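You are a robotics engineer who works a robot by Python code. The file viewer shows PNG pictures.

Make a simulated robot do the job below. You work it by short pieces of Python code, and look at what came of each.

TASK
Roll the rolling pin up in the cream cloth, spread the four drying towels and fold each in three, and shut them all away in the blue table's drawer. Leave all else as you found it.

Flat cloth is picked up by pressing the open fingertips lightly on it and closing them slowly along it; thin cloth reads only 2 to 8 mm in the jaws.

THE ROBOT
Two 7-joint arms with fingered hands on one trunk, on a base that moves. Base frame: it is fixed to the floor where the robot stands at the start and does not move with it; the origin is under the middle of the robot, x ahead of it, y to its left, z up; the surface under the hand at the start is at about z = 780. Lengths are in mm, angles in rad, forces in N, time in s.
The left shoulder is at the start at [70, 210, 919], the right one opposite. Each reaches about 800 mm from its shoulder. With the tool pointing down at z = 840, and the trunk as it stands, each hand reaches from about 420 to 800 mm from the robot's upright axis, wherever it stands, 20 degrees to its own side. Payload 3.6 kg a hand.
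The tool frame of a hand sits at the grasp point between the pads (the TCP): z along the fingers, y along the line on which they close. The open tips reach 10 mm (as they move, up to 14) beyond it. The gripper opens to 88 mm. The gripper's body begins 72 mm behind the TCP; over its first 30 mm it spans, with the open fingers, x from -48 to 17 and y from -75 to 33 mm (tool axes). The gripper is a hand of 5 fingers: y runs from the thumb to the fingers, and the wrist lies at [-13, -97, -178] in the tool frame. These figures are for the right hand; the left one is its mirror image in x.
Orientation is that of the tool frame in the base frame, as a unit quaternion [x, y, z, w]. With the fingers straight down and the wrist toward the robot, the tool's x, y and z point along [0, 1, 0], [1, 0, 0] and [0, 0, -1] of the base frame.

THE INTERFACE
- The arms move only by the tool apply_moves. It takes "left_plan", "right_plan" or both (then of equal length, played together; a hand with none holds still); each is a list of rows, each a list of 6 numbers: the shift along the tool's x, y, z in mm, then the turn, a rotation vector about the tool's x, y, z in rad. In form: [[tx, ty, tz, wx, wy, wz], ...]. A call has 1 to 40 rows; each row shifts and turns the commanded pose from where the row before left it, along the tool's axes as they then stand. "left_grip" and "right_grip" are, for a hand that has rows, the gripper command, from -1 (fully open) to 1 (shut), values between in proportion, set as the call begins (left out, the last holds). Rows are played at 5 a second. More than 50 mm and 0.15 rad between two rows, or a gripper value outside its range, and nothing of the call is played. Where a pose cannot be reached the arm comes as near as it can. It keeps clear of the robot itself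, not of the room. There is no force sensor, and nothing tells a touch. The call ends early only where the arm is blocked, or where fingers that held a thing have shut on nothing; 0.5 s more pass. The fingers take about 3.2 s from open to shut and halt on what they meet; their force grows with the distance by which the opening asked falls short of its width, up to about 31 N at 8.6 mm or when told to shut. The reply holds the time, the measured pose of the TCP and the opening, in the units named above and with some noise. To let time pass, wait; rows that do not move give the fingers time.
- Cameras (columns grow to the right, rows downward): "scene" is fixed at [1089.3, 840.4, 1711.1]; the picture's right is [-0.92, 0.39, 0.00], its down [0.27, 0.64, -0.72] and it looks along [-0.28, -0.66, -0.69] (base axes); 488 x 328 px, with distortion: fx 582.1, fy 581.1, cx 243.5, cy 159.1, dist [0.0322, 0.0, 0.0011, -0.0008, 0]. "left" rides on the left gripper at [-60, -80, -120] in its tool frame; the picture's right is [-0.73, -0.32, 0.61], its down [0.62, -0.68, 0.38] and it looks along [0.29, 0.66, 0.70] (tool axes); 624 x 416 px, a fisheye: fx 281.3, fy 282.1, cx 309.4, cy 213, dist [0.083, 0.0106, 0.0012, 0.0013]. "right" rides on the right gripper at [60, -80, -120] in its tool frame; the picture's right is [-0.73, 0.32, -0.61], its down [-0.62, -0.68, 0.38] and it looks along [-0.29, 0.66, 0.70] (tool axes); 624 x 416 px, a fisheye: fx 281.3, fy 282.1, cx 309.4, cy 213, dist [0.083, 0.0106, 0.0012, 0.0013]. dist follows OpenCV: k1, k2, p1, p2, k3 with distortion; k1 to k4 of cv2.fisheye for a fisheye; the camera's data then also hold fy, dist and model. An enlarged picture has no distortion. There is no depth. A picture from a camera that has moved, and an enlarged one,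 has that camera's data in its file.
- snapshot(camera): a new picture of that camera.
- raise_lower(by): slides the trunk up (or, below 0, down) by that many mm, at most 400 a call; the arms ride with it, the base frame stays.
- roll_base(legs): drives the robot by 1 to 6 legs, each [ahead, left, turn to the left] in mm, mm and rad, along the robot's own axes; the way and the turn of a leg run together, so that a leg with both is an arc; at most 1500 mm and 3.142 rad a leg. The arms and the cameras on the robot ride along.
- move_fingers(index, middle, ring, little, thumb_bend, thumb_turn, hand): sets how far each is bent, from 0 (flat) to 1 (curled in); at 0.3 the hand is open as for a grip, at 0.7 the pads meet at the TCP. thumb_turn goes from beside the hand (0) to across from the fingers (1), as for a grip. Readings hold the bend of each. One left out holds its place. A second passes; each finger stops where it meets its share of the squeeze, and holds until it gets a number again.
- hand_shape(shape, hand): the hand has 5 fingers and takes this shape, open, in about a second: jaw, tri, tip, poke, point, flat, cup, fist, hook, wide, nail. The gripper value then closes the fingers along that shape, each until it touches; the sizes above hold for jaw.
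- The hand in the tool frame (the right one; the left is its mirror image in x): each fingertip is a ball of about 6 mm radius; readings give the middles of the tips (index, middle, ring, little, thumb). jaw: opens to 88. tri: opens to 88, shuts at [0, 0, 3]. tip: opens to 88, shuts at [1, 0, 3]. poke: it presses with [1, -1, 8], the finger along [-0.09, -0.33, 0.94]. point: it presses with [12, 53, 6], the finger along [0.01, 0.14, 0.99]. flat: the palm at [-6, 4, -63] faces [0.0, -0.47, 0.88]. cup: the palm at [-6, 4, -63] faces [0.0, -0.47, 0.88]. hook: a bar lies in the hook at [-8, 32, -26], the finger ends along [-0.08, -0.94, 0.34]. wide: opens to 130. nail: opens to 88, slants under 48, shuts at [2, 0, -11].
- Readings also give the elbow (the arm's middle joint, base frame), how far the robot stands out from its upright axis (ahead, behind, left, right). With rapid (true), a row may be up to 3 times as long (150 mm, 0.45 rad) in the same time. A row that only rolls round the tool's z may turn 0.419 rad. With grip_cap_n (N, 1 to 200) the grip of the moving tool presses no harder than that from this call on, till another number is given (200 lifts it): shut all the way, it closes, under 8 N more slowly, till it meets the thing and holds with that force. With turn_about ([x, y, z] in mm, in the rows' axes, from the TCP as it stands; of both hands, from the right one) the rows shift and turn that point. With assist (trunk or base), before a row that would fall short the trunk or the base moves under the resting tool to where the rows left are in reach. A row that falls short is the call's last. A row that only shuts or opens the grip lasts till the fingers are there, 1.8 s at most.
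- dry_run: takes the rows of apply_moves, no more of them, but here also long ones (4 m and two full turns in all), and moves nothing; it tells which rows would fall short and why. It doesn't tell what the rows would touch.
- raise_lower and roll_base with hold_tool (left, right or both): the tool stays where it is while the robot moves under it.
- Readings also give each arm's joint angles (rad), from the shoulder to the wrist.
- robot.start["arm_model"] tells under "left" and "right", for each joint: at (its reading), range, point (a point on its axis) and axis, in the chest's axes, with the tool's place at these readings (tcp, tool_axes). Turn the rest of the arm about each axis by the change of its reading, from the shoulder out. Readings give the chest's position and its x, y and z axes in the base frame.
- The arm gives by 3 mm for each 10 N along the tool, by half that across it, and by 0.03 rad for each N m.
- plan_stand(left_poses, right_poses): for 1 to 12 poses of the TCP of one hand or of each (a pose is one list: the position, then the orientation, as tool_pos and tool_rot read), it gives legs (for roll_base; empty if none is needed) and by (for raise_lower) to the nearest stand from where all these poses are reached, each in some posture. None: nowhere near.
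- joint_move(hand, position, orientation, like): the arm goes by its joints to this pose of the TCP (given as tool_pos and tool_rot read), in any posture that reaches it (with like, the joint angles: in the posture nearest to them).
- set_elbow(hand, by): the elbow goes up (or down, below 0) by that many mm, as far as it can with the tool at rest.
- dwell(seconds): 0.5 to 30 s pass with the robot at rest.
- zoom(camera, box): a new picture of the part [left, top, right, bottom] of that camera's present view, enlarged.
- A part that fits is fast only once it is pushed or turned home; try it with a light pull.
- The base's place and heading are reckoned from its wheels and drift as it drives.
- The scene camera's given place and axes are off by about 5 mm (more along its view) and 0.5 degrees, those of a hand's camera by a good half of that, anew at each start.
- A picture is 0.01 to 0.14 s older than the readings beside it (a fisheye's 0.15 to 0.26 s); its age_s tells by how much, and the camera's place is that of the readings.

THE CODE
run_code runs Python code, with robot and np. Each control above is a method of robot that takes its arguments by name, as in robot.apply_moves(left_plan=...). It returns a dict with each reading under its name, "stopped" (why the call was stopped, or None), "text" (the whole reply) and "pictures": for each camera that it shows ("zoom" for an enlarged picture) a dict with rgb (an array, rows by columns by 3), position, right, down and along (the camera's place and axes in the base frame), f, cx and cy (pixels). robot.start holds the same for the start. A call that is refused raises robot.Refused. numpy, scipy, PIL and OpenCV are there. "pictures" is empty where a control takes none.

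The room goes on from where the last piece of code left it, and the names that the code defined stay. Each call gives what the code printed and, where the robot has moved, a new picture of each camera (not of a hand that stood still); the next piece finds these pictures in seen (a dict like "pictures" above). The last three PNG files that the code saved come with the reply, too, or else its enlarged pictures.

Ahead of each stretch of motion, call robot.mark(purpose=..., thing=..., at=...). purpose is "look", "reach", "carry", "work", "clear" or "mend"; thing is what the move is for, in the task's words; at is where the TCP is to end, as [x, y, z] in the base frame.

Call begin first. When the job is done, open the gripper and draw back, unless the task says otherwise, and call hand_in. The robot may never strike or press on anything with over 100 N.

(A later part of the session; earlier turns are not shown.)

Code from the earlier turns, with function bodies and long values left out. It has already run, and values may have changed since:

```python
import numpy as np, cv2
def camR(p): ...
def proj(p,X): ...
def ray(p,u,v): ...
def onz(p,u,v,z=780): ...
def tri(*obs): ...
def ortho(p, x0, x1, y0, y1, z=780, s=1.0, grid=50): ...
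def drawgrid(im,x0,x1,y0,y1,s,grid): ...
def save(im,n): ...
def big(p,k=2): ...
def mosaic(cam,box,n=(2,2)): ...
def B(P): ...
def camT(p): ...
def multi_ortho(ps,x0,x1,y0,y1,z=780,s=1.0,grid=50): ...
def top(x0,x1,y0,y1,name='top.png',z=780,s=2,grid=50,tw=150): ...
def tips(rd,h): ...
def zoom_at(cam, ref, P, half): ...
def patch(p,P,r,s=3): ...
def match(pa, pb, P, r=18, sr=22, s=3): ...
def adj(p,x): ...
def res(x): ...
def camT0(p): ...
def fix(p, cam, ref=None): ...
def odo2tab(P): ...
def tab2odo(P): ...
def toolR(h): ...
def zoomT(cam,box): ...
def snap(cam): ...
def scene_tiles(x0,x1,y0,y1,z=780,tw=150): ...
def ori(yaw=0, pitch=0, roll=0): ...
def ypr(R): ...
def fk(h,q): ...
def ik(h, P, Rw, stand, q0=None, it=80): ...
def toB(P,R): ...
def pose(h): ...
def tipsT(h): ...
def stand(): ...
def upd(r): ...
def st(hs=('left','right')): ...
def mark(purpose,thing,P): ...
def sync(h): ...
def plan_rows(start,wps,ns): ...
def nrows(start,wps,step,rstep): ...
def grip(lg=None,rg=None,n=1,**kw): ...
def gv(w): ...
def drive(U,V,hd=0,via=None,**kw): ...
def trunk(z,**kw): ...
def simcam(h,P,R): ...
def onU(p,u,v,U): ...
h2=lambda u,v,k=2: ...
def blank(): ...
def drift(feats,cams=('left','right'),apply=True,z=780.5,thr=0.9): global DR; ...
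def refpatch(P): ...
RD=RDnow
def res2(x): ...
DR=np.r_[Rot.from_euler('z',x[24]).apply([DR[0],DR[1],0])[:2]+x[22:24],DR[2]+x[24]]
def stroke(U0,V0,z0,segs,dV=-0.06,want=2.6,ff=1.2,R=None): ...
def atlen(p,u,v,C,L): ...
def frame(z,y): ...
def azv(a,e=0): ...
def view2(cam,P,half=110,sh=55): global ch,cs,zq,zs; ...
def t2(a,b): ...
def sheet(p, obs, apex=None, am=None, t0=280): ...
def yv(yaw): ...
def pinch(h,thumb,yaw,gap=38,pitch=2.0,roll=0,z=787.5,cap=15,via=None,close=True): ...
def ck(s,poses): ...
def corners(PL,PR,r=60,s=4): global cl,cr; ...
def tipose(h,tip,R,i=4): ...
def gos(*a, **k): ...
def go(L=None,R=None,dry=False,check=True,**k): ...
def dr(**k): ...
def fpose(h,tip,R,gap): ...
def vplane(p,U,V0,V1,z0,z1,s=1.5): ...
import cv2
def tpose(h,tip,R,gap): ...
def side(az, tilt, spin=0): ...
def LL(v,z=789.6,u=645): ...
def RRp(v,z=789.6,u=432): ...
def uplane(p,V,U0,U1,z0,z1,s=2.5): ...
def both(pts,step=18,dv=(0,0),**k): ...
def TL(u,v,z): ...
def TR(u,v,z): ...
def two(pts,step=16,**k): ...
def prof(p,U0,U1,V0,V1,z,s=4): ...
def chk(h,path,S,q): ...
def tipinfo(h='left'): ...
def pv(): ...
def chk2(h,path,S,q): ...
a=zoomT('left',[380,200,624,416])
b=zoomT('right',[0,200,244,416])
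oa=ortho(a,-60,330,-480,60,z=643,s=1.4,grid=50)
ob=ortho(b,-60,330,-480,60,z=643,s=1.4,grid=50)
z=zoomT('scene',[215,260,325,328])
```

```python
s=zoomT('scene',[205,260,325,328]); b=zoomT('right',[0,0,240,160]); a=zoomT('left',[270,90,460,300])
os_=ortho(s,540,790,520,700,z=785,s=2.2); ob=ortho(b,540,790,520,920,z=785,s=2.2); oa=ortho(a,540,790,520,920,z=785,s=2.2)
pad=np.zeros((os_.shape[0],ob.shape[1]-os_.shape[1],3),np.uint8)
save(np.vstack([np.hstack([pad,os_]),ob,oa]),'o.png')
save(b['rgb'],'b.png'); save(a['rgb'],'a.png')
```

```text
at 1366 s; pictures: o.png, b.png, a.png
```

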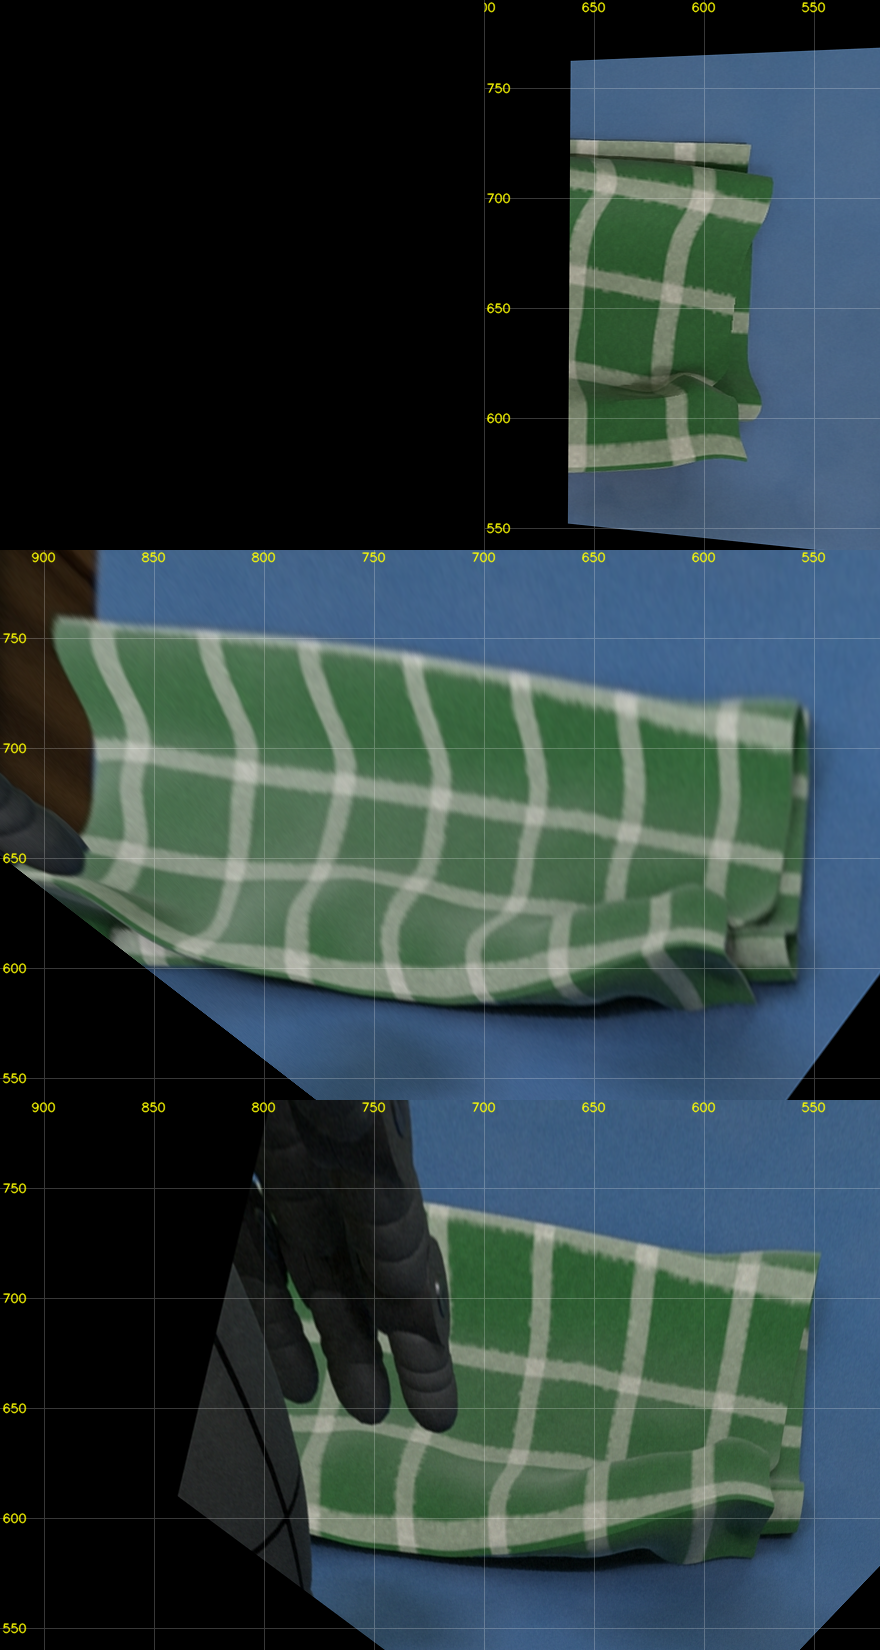

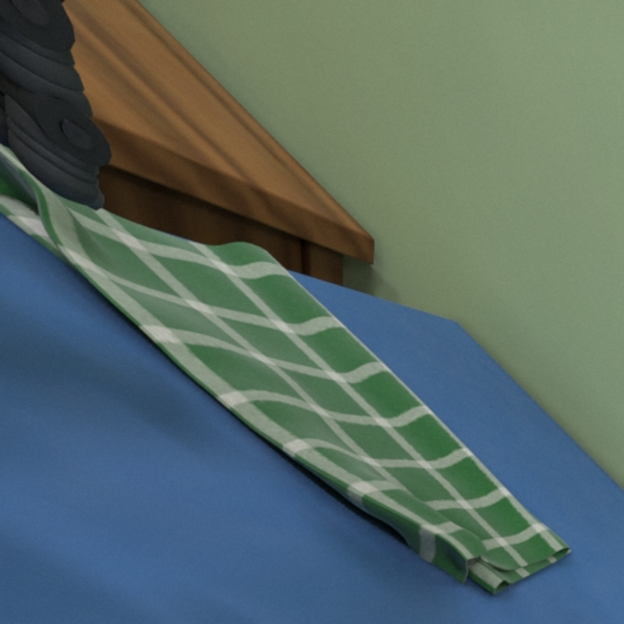

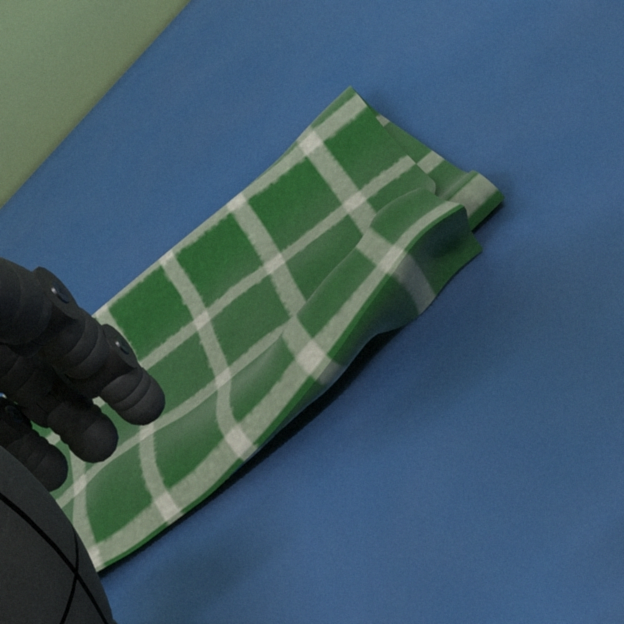

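```python
DR[:2]+=np.array([5.5,24.5]); sync('left'); sync('right'); st()
RL=ori(-9.5,0); RR=ori(-9.5,0)
print(dr(L=[(np.array([640,860,880.]),RL),(np.array([716,873,830.]),RL),(np.array([716,873,790.]),RL)],R=[(np.array([600,590,880.]),RR),(np.array([672,611,830.]),RR),(np.array([672,611,790.]),RR)],step=30))
for ch in (1170,1200,1230,1270):
  for h,V,U in(('left',873,716),('right',611,672)):
    q=np.array(RD[h+'_joint angles'])
    chk2(h,[((U-70,V,880),ori(-9.5,0)),((U,V,830),ori(-9.5,0)),((U,V,790),ori(-9.5,0)),((U-40,V,950),ori(-5,8)),((600,V,1040),ori(0,12))],(55,581,-1,ch),q)
```

```text
left [488.2 709.7 899.4] [-5.5  8.1  0.2] gap 52.4 q [ 1.08  0.88 -1.82  2.21  0.09 -1.25  1.65]
right [482.3 441.6 899.2] [-1.6  8.2  0.2] gap 57.5 q [ 0.81  0.85 -1.53  2.21  0.05 -1.37  1.54]
stand [  55.2  580.8   -1.  1269.6] t 1366.1
every row is in reach
left (55, 581, -1, 1170) (646, 880) e0 m0.59 | (716, 830) e0 m0.67 | (716, 790) e0 m0.72 | (676, 950) e0 m0.51 | (600, 1040) e0 m0.34
right (55, 581, -1, 1170) (602, 880) e0 m0.21 | (672, 830) e0 m0.28 | (672, 790) e0 m0.30 | (632, 950) e0 m0.22 | (600, 1040) e0 m0.25
left (55, 581, -1, 1200) (646, 880) e0 m0.64 | (716, 830) e0 m0.72 | (716, 790) e0 m0.78 | (676, 950) e0 m0.54 | (600, 1040) e0 m0.37
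right (55, 581, -1, 1200) (602, 880) e0 m0.21 | (672, 830) e0 m0.30 | (672, 790) e0 m0.35 | (632, 950) e0 m0.22 | (600, 1040) e0 m0.23
left (55, 581, -1, 1230) (646, 880) e0 m0.70 | (716, 830) e0 m0.78 | (716, 790) e0 m0.78 | (676, 950) e0 m0.58 | (600, 1040) e0 m0.40
right (55, 581, -1, 1230) (602, 880) e0 m0.20 | (672, 830) e0 m0.33 | (672, 790) e0 m0.30 | (632, 950) e0 m0.21 | (600, 1040) e0 m0.22
left (55, 581, -1, 1270) (646, 880) e0 m0.78 | (716, 830) e0 m0.78 | (716, 790) e0 m0.51 | (676, 950) e0 m0.65 | (600, 1040) e0 m0.45
right (55, 581, -1, 1270) (602, 880) e0 m0.21 | (672, 830) e0 m0.30 | (672, 790) e0 m0.13 | (632, 950) e0 m0.20 | (600, 1040) e0 m0.19
at 1366 s; pictures: scene
```

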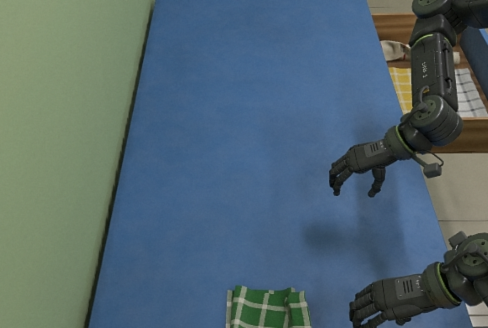

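```python
mark('reach','green drying towel',np.array([694,742,792.]))
go(L=[(np.array([640,850,900.]),RL),(np.array([714,873,885.]),RL)],R=[(np.array([600,580,900.]),RR),(np.array([670,611,885.]),RR)],step=32,lg=gv(46),rg=gv(46))
trunk(1222); sync('left'); sync('right'); st()
l=snap('left'); r_=snap('right')
oa=ortho(l,560,790,540,930,z=787,s=2.2); ob=ortho(r_,560,790,540,930,z=787,s=2.2)
save(np.vstack([oa,ob]),'o.png')
print(tipsT('left')); print(tipsT('right'))
```

```text
left [713.7 873.1 885.3] [-9.5  0.1  0.1] err [-0.3  0.1  0.3] gap 45.3
right [669.5 611.4 885.2] [-9.5  0.  -0.4] err [-0.5  0.4  0.2] gap 46.0
left [712.9 872.4 837.8] [-9.5  0.1  0.1] gap 45.3 q [ 1.38  0.73 -1.97  1.1   1.34 -0.42  0.49]
right [669.8 611.2 838. ] [-9.5  0.  -0.4] gap 46.0 q [ 1.24  0.01 -1.75  1.02  0.68 -1.11  1.5 ]
stand [  55.2  580.8   -1.  1222. ] t 1370.6
[[740.571 862.891 835.319]
 [742.121 876.321 834.542]
 [745.444 890.058 836.168]
 [750.232 902.313 847.793]
 [683.89  876.783 835.871]]
[[699.347 610.323 834.79 ]
 [697.026 597.129 835.286]
 [695.528 583.402 837.386]
 [695.137 571.474 847.572]
 [639.761 615.988 835.281]]
at 1371 s; pictures: scene, right, left, o.png
```

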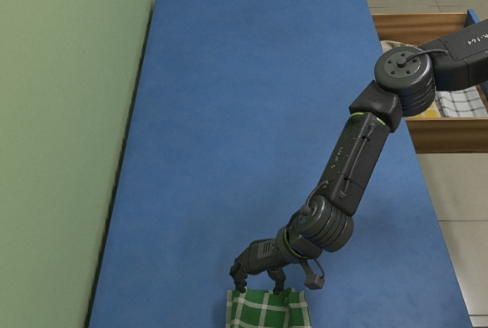

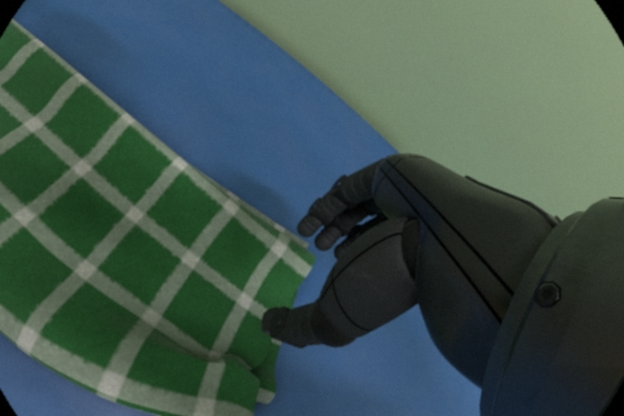

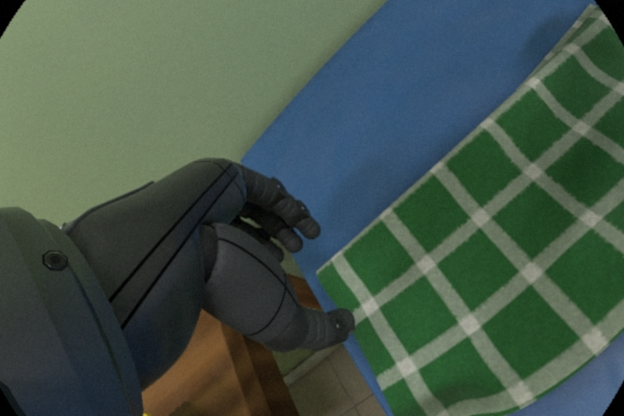

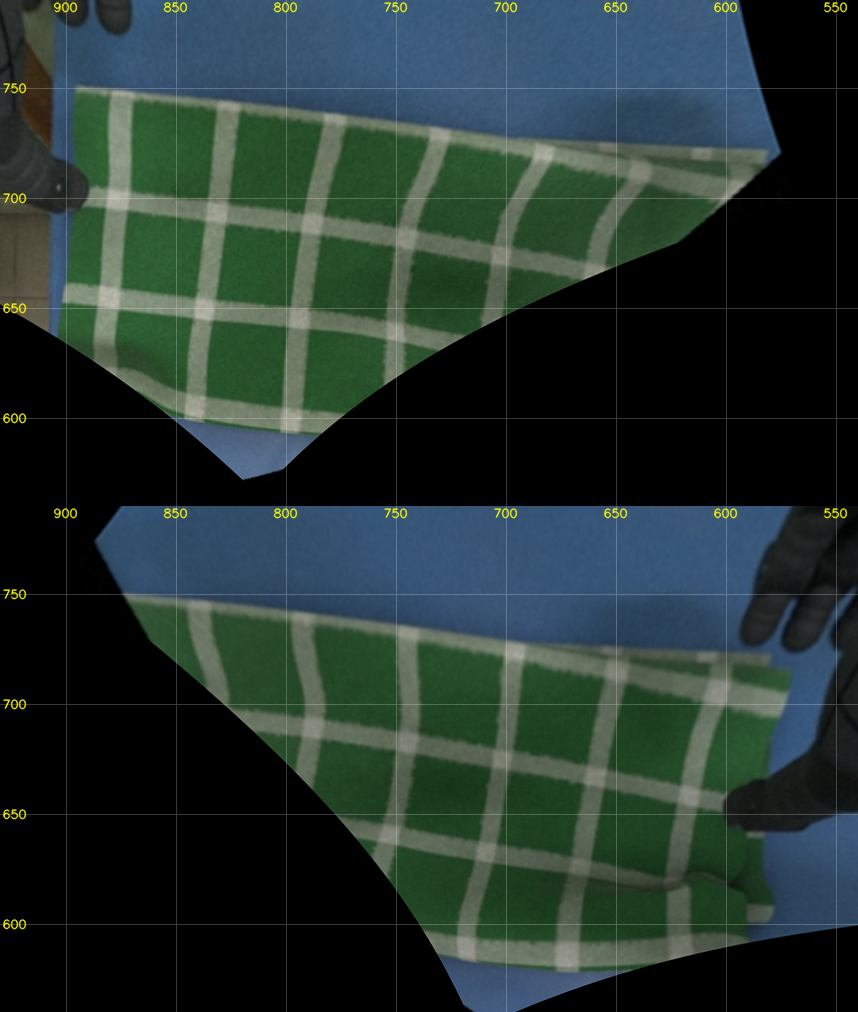

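```python
PL=np.array([709,873,792.]); PR=np.array([667.5,614,792.])
go(L=[(PL+[0,0,14],RL)],R=[(PR+[0,0,14],RR)],step=16)
go(L=[(PL,RL)],R=[(PR,RR)],step=5)
st(); pv()
z=zoomT('scene',[215,260,325,328]); save(z['rgb'],'g.png')
```

```text
left [709.1 873.3 805.8] [-9.5  0.1  0.1] err [ 0.1  0.3 -0.2] gap 45.3
right [667.5 614.  805.3] [-9.6  0.1  0.1] err [ 0.   0.  -0.7] gap 46.0
left [709.1 873.2 792.3] [-9.5  0.1  0.1] err [0.1 0.2 0.3] gap 45.3
right [667.1 614.  792.5] [-9.5  0.1  0.1] err [-0.4  0.   0.5] gap 46.5
left [709.1 873.2 792.3] [-9.5  0.1  0.1] gap 45.3 q [ 1.26  0.66 -1.95  0.97  1.38 -0.34  0.42]
right [667.1 614.  792.5] [-9.5  0.1  0.1] gap 46.5 q [ 1.09 -0.05 -1.65  0.86  0.54 -1.04  1.45]
stand [  55.2  580.8   -1.  1221.9] t 1373.1
at 1373 s; pictures: scene, right, left, pv.png, g.png
```

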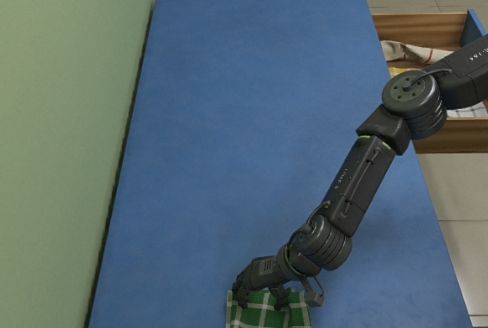

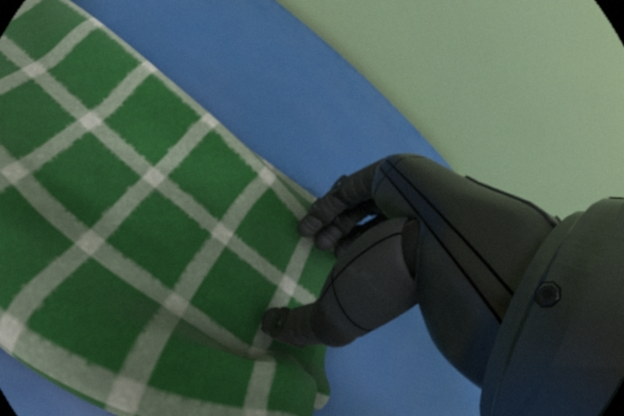

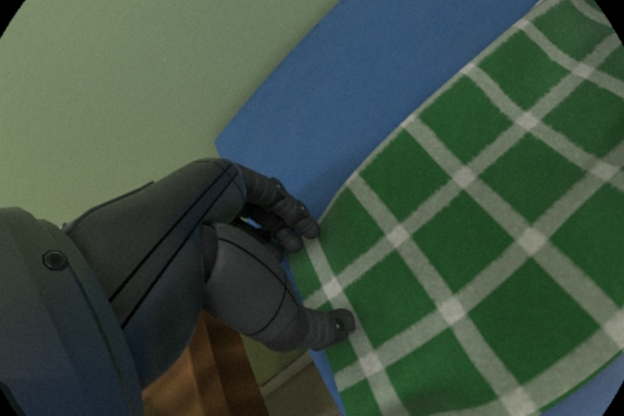

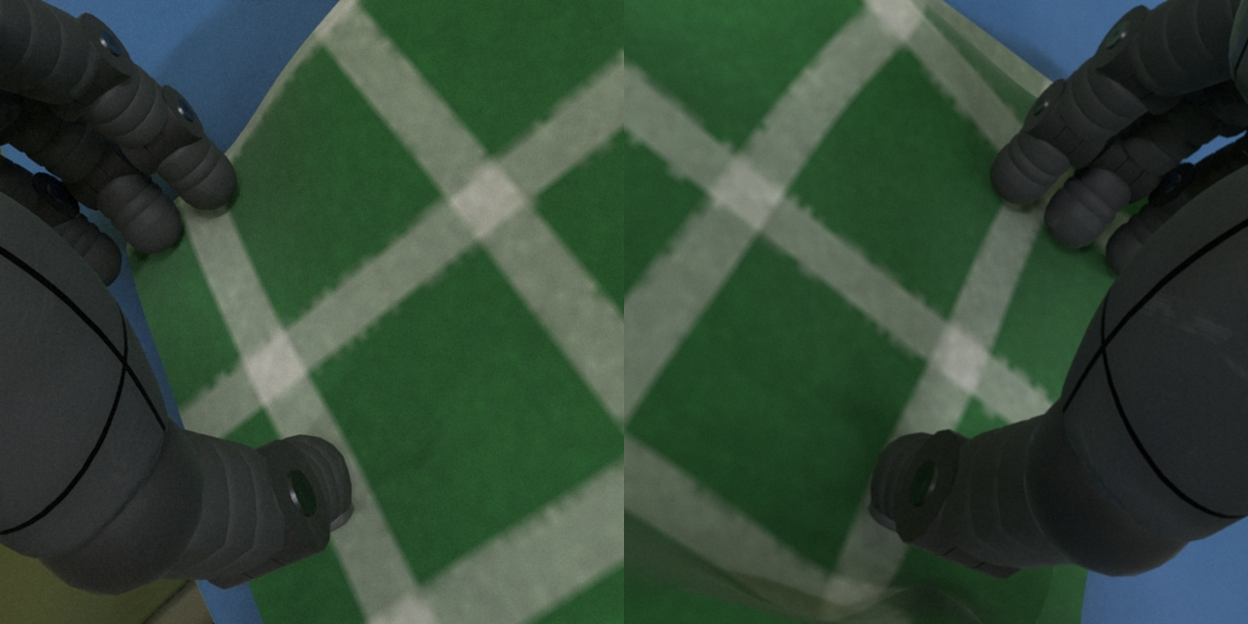

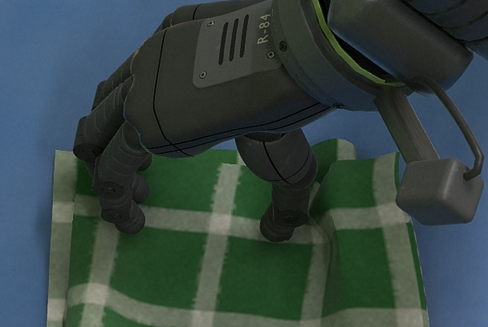

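```python
PL[2]=PR[2]=789.5
go(L=[(PL,RL)],R=[(PR,RR)],step=3)
gos(L=[(PL+[0,0,0.3],RL)],R=[(PR+[0,0,0.3],RR)],lg=gv(15),rg=gv(15),step=2,hold=7,grip_cap_n=20)
st(); pv()
z=zoomT('scene',[215,260,325,328]); save(z['rgb'],'g.png')
```

```text
left [709.1 873.3 791.9] [-9.5  0.1  0.1] err [0.1 0.3 2.4] gap 46.0
right [667.5 614.  791.7] [-9.5  0.2  0.1] err [-0.  -0.   2.2] gap 45.8
left [709.9 873.  791.7] [-9.5  0.1 -0.1] err [ 0.9 -0.   1.9] gap 10.3
right [667.9 614.3 791.8] [-9.5  0.1  0.1] err [0.4 0.3 2. ] gap 7.1
left [709.9 873.  791.7] [-9.5  0.1 -0.1] gap 10.3 q [ 1.26  0.66 -1.94  0.96  1.4  -0.34  0.4 ]
right [667.9 614.3 791.8] [-9.5  0.1  0.1] gap 7.1 q [ 1.09 -0.06 -1.65  0.85  0.54 -1.03  1.44]
stand [  55.2  580.8   -1.  1221.8] t 1376.9
at 1377 s; pictures: scene, right, left, pv.png, g.png
```

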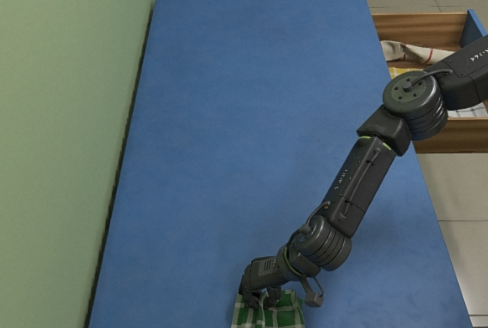

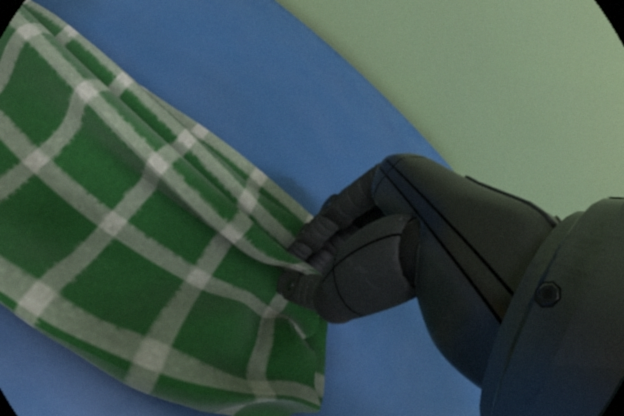

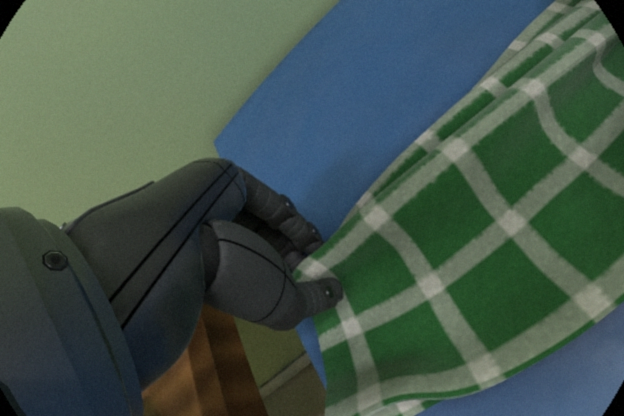

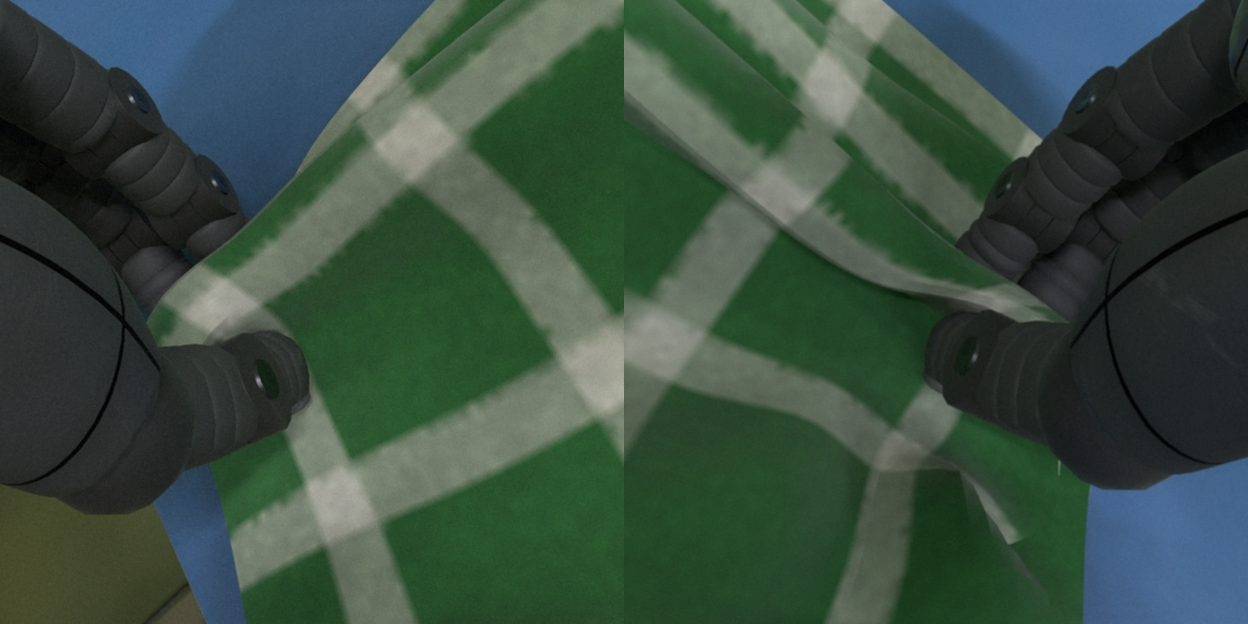

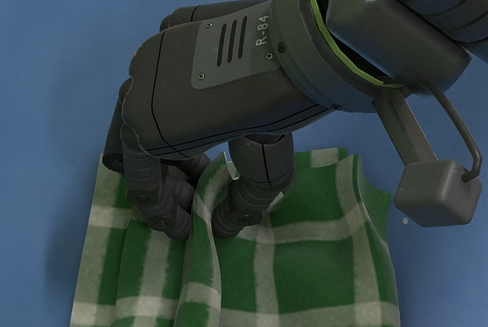

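```python
grip(lg=1,rg=1,n=3,grip_cap_n=13)
mark('carry','green drying towel',np.array([688,742,860.]))
gos(L=[(PL+[0,0,10],RL),(PL+[-3,0,65],RL)],R=[(PR+[0,0,10],RR),(PR+[-3,0,65],RR)],step=9)
st(); pv()
z=zoomT('scene',[205,250,325,328]); save(z['rgb'],'g.png')
```

```text
gaps 7.1 4.1
left [706.5 872.9 854.7] [-9.5  0.1  0.1] err [ 0.5 -0.1  0.2] gap 6.0
right [664.3 613.6 854.3] [-9.5  0.1  0.1] err [-0.2 -0.4 -0.2] gap 3.7
left [706.5 872.9 854.7] [-9.5  0.1  0.1] gap 6.0 q [ 1.41  0.78 -1.96  1.19  1.29 -0.46  0.55]
right [664.3 613.6 854.3] [-9.5  0.1  0.1] gap 3.7 q [ 1.18  0.04 -1.59  1.1   0.57 -1.21  1.44]
stand [  55.2  580.8   -1.  1222.9] t 1381.0
at 1381 s; pictures: scene, right, left, pv.png, g.png
```

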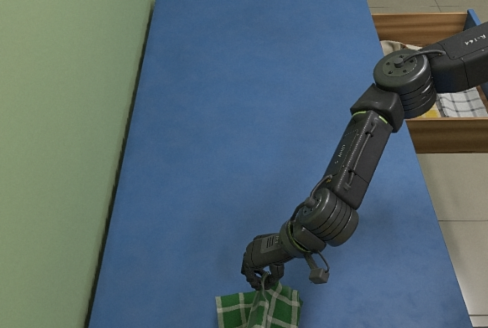

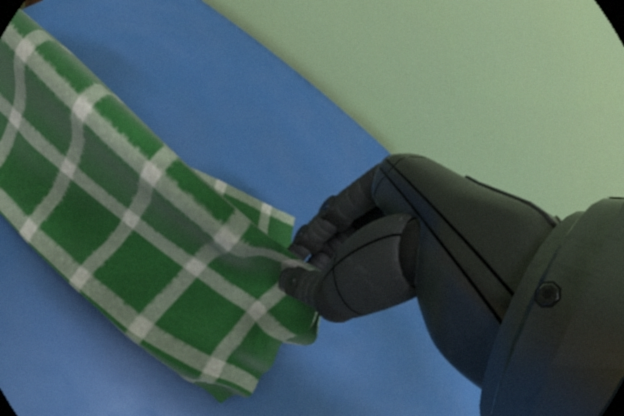

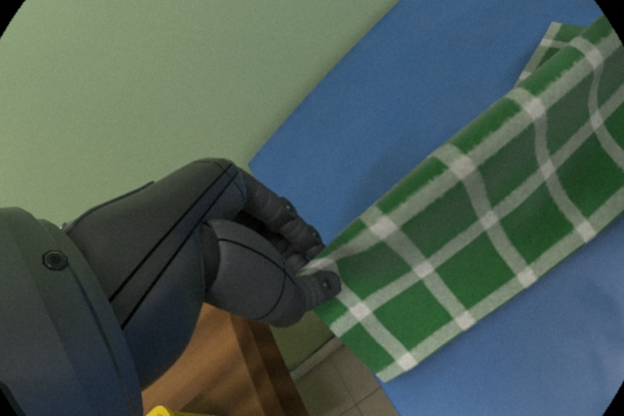

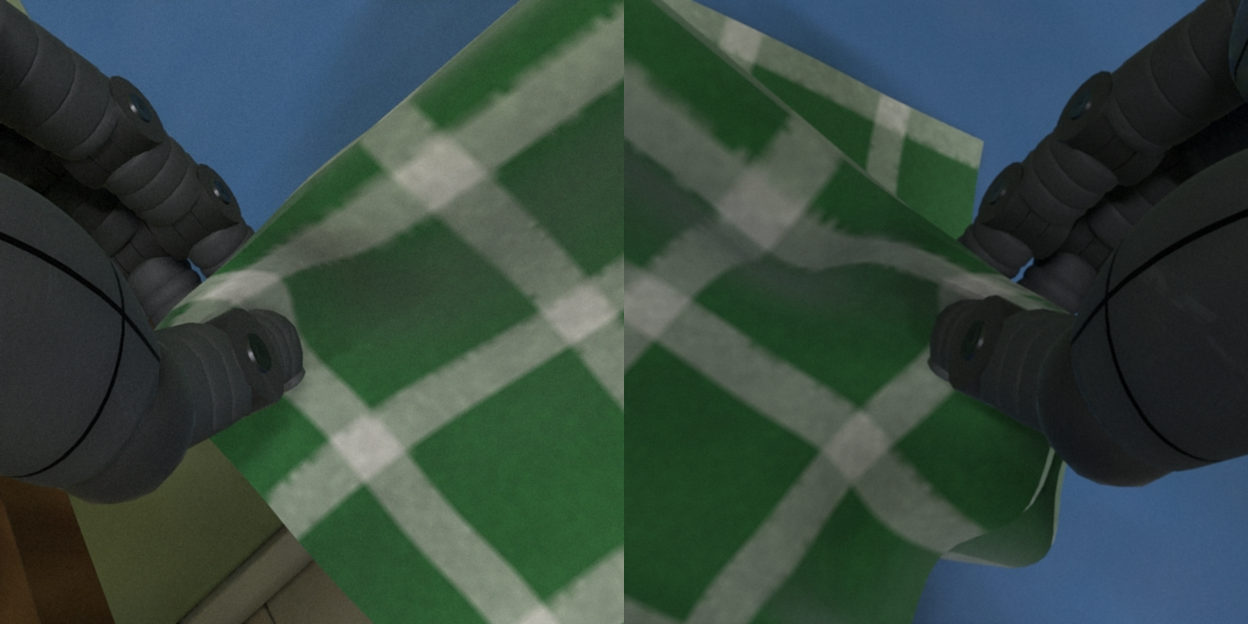

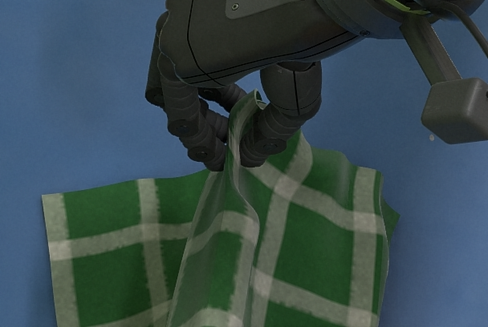

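```python
mark('carry','green drying towel',np.array([560,600,1010.]))
RL=ori(-4,8); RR=ori(0,8)
go(L=[(np.array([680,868,940.]),ori(-8,3)),(np.array([620,810,1005.]),ori(-6,6)),(np.array([560,731,1015.]),RL)],R=[(np.array([648,608,940.]),ori(-7,3)),(np.array([605,548,1005.]),ori(-3,6)),(np.array([560,469,1015.]),RR)],step=18)
VL,VR=731,469
st(); pv()
z=zoomT('scene',[225,170,385,328]); save(z['rgb'],'g.png')
a=zoomT('left',[330,150,624,416]); b=zoomT('right',[0,150,294,416])
save(np.hstack([a['rgb'],b['rgb']]),'h.png')
```

```text
left [ 560.2  729.6 1015.7] [-3.9  7.9  0.3] err [ 0.2 -1.4  0.7] gap 6.0
right [ 559.1  466.2 1014.2] [-0.1  8.1  0. ] err [-0.9 -2.8 -0.8] gap 3.5
left [ 560.2  729.6 1015.7] [-3.9  7.9  0.3] gap 6.0 q [ 1.68  0.95 -1.85  2.24  0.7  -1.2   1.46]
right [ 559.1  466.2 1014.2] [-0.1  8.1  0. ] gap 3.5 q [ 1.85  0.69 -2.04  2.18  0.74 -1.22  1.74]
stand [  55.2  580.8   -1.  1222.9] t 1385.4
at 1387 s; pictures: scene, right, left, pv.png, g.png, h.png
```

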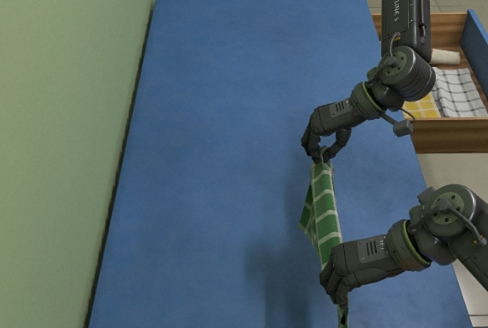

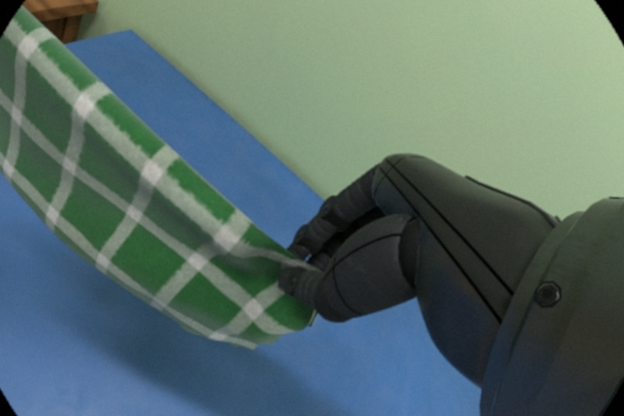

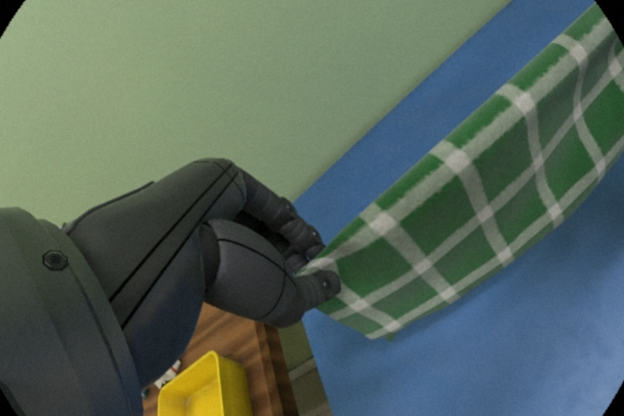

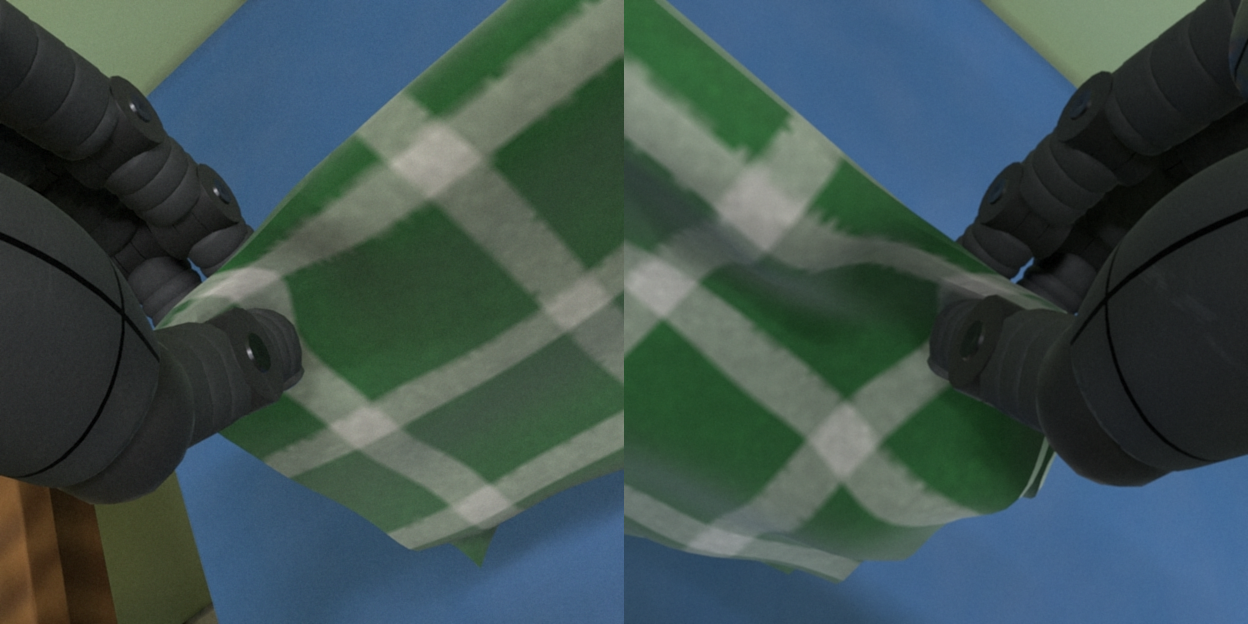

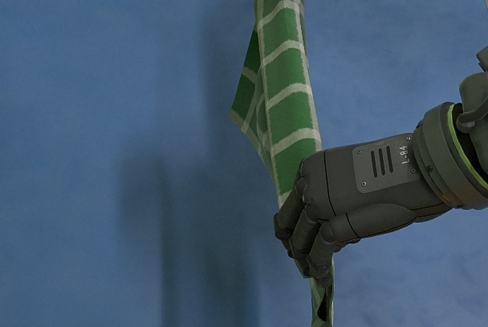

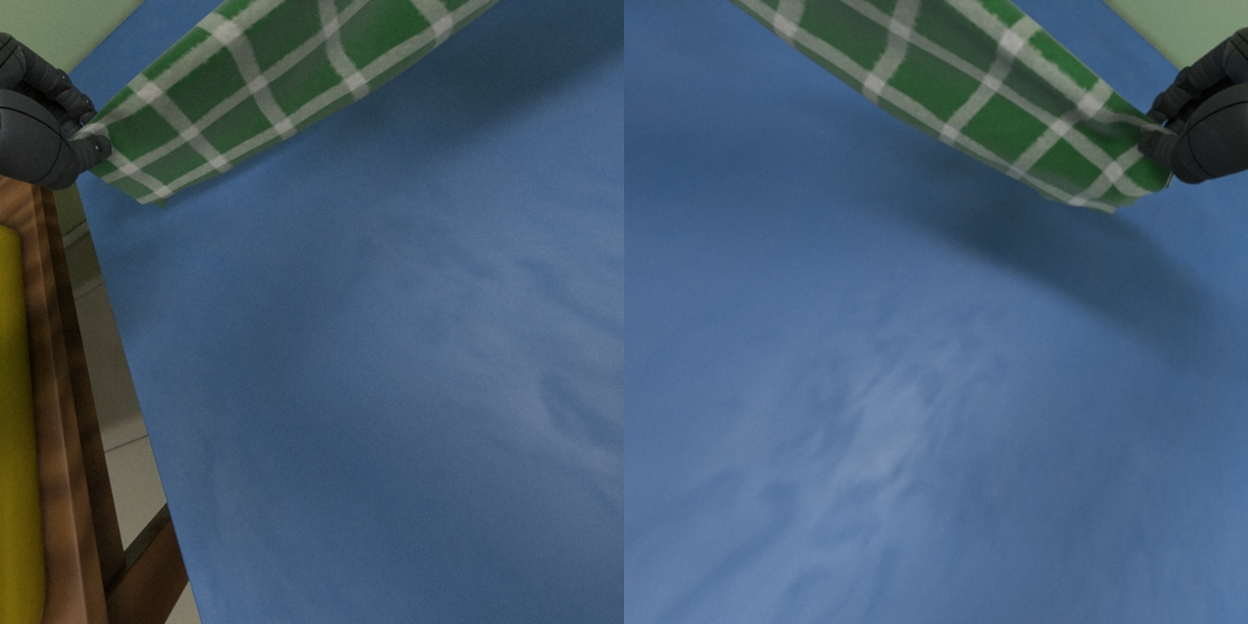

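```python
z1=zoomT('scene',[305,280,377,328]); z2=zoomT('scene',[270,140,370,250])
save(np.vstack([z1['rgb'],z2['rgb']]),'g.png')
s=snap('scene')
for P in [(560,447,1000),(560,447,900),(560,447,820),(560,753,1000),(560,753,900),(560,753,820),(590,447,820)]:
    print(P,np.round(proj(s,np.array([P],float))))
a=zoomT('right',[290,260,350,320]); b=zoomT('left',[290,290,410,360])
save(np.hstack([a['rgb'],cv2.resize(b['rgb'],(int(b['rgb'].shape[1]*a['rgb'].shape[0]/b['rgb'].shape[0]),a['rgb'].shape[0]))]),'h.png')
```

```text
(560, 447, 1000) [[319. 157.]]
(560, 447, 900) [[314. 195.]]
(560, 447, 820) [[311. 222.]]
(560, 753, 1000) [[341. 308.]]
(560, 753, 900) [[334. 345.]]
(560, 753, 820) [[328. 370.]]
(590, 447, 820) [[296. 222.]]
at 1391 s; pictures: g.png, h.png
```

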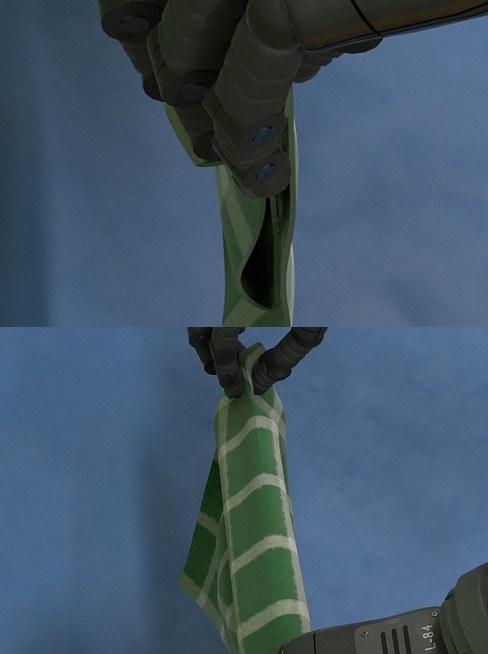

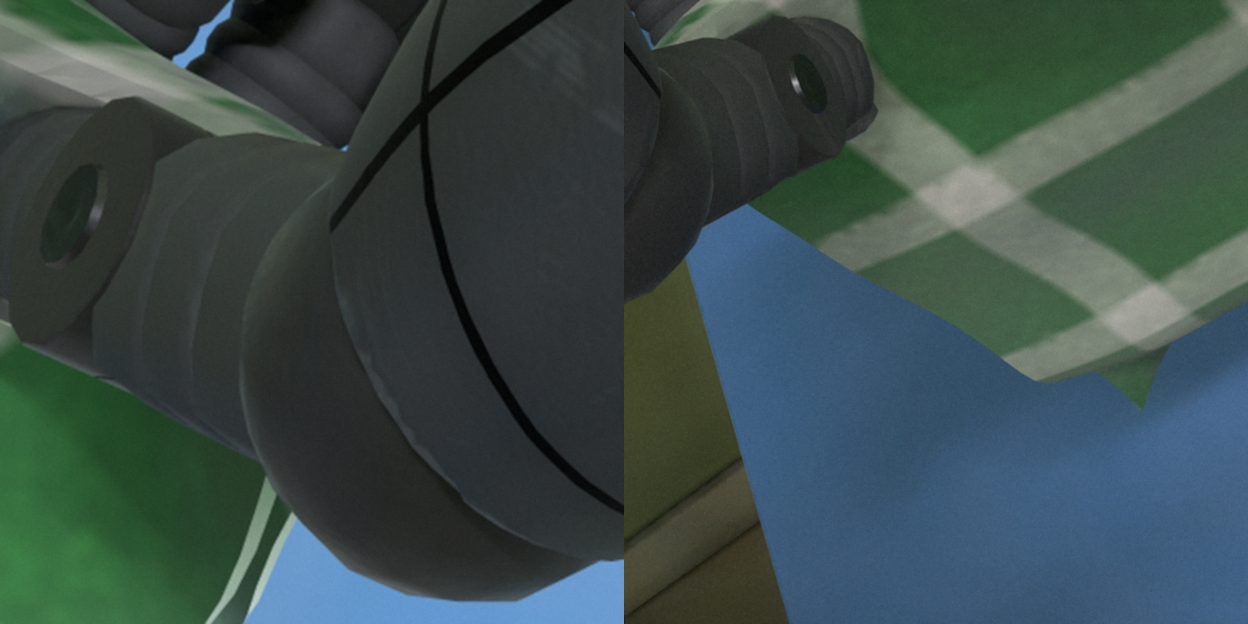

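```python
mark('mend','green drying towel: lay out to regrip on a single layer',np.array([410,600,797.]))
VL,VR=730,468
RL=ori(-3,4); RR=ori(0,4)
two([(600,1005,600,1005),(612,982,612,982),(580,953,580,953),(412,799,412,799)],step=15)
st()
z=zoomT('scene',[255,190,430,328]); save(z['rgb'],'g.png')
l=snap('left'); r_=snap('right')
oa=ortho(l,350,680,420,780,z=783,s=1.6); ob=ortho(r_,350,680,420,780,z=783,s=1.6)
save(np.hstack([oa,ob]),'o.png')
```

```text
left [413.1 729.7 799.8] [-3.   4.   0.1] err [ 1.1 -0.3  0.8] gap 6.0
right [412.7 466.8 797.5] [0.1 4.2 0.3] err [ 0.7 -1.2 -1.5] gap 3.0
left [413.1 729.7 799.8] [-3.   4.   0.1] gap 6.0 q [ 1.09  0.88 -2.11  2.26 -0.07 -1.31  1.9 ]
right [412.7 466.8 797.5] [0.1 4.2 0.3] gap 3.0 q [ 1.33  0.52 -2.39  2.21  0.09 -1.42  2.24]
stand [  55.2  580.8   -1.  1221.9] t 1396.3
at 1397 s; pictures: scene, right, left, g.png, o.png
```

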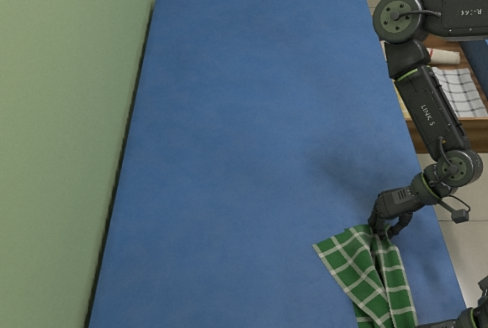

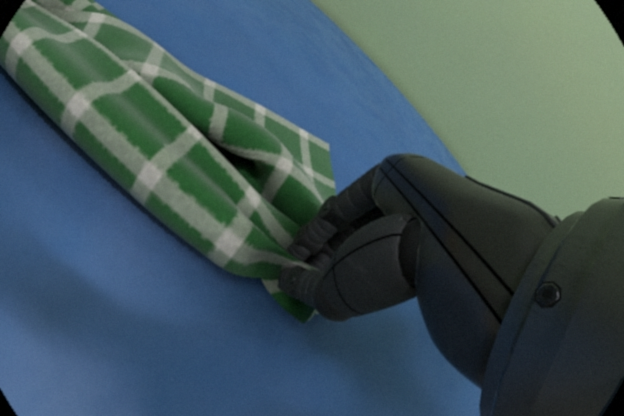

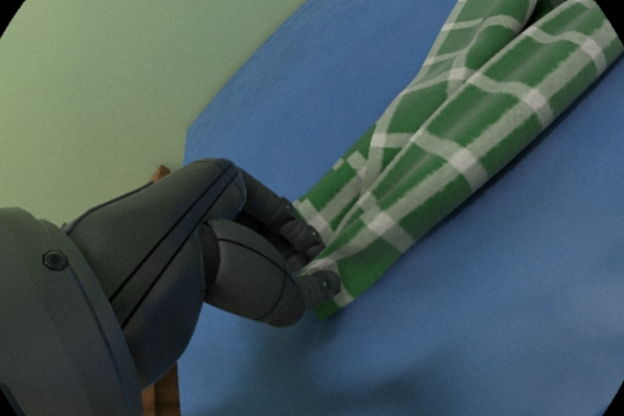

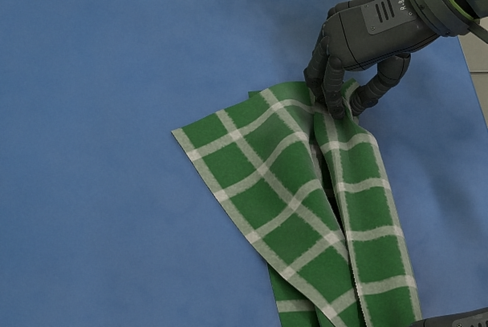

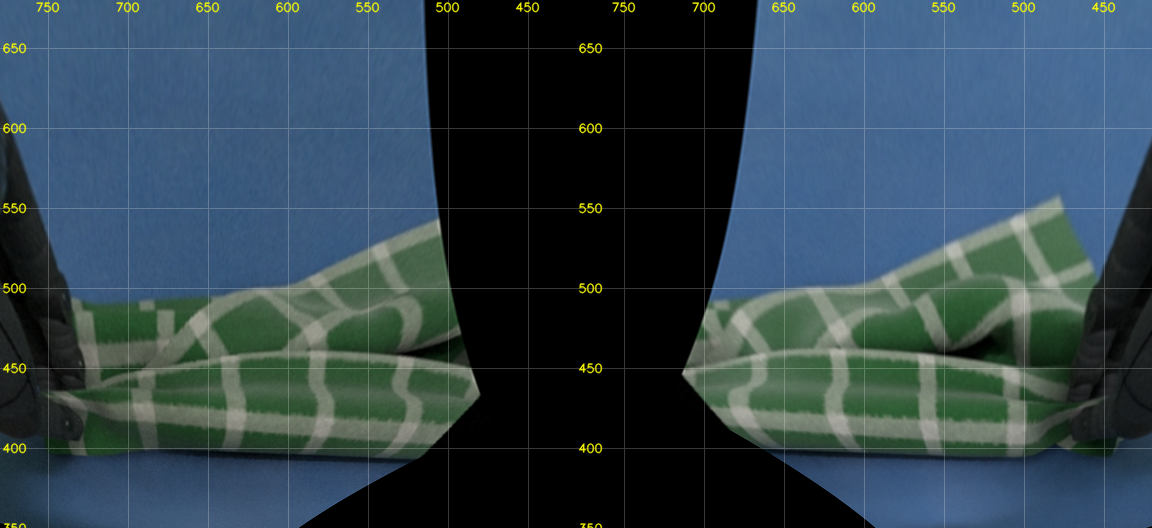

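```python
a=zoomT('left',[280,40,520,300]); b=zoomT('right',[0,0,340,260])
save(a['rgb'],'a.png'); save(b['rgb'],'b.png')
z=zoomT('scene',[330,270,430,328]); save(z['rgb'],'g.png')
```

```text
at 1397 s; pictures: a.png, b.png, g.png
```

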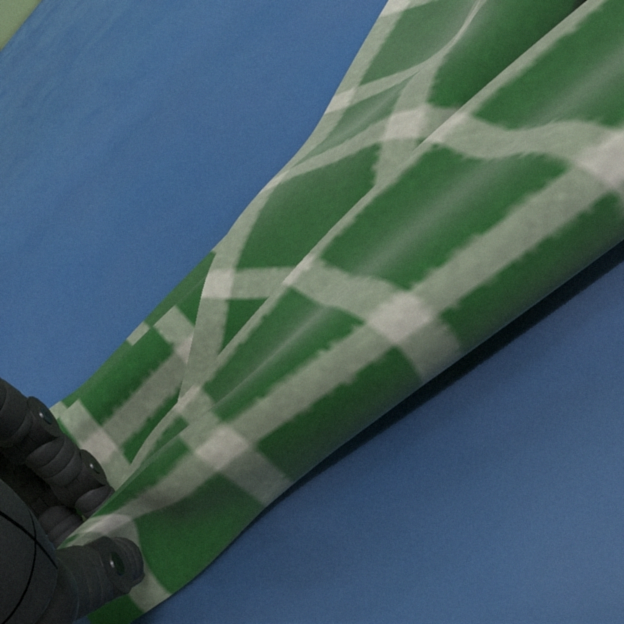

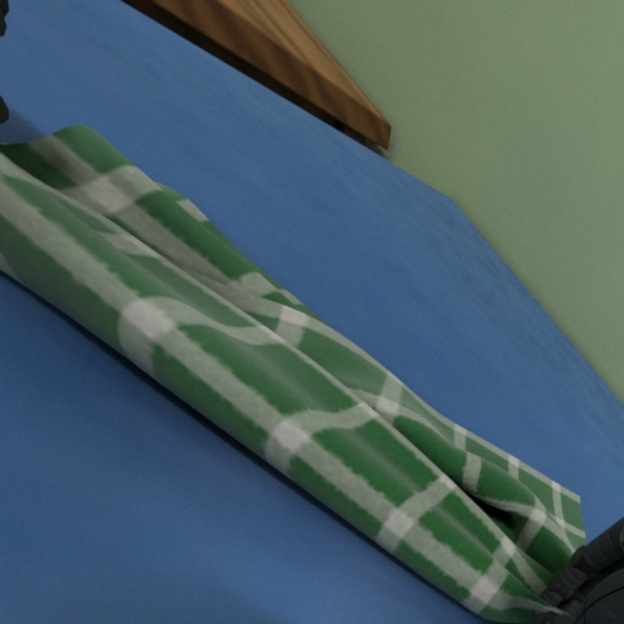

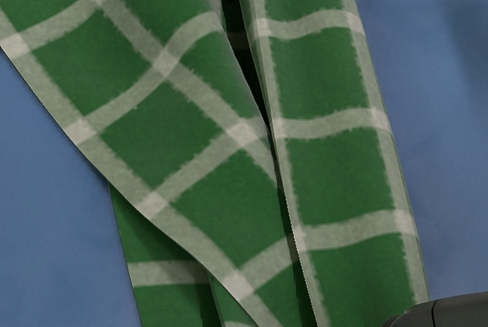

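```python
mark('mend','green drying towel: take the free corner',np.array([522,489,789.]))
RR=ori(0,4)
gos(R=[(np.array([412,467,806.]),RR)],rg=gv(32),step=3,hold=3)
go(R=[(np.array([416,467,838.]),RR),(np.array([520,488,835.]),ori(24,0))],step=22)
st(('right',))
s=zoomT('scene',[300,205,400,290]); b=zoomT('right',[150,170,370,390])
save(np.hstack([ortho(s,400,590,420,610,z=782,s=3,grid=25),ortho(b,400,590,420,610,z=782,s=3,grid=25)]),'o.png'); print(tipsT('right'))
```

```text
right [412.1 465.  803.9] [0.1 4.1 0.2] err [ 0.1 -2.  -2.1] gap 31.7
right [520.6 486.2 833.5] [24.1  0.1  0.2] err [ 0.6 -1.8 -1.5] gap 31.7
right [520.6 486.2 833.5] [24.1  0.1  0.2] gap 31.7 q [ 1.54  0.59 -2.28  1.96  0.37 -0.77  1.65]
stand [  55.2  580.8   -1.  1222.3] t 1400.1
[[538.541 499.76  831.053]
 [545.852 487.809 829.397]
 [550.986 474.091 833.934]
 [556.614 463.411 844.984]
 [499.51  477.295 830.069]]
at 1400 s; pictures: scene, right, o.png
```

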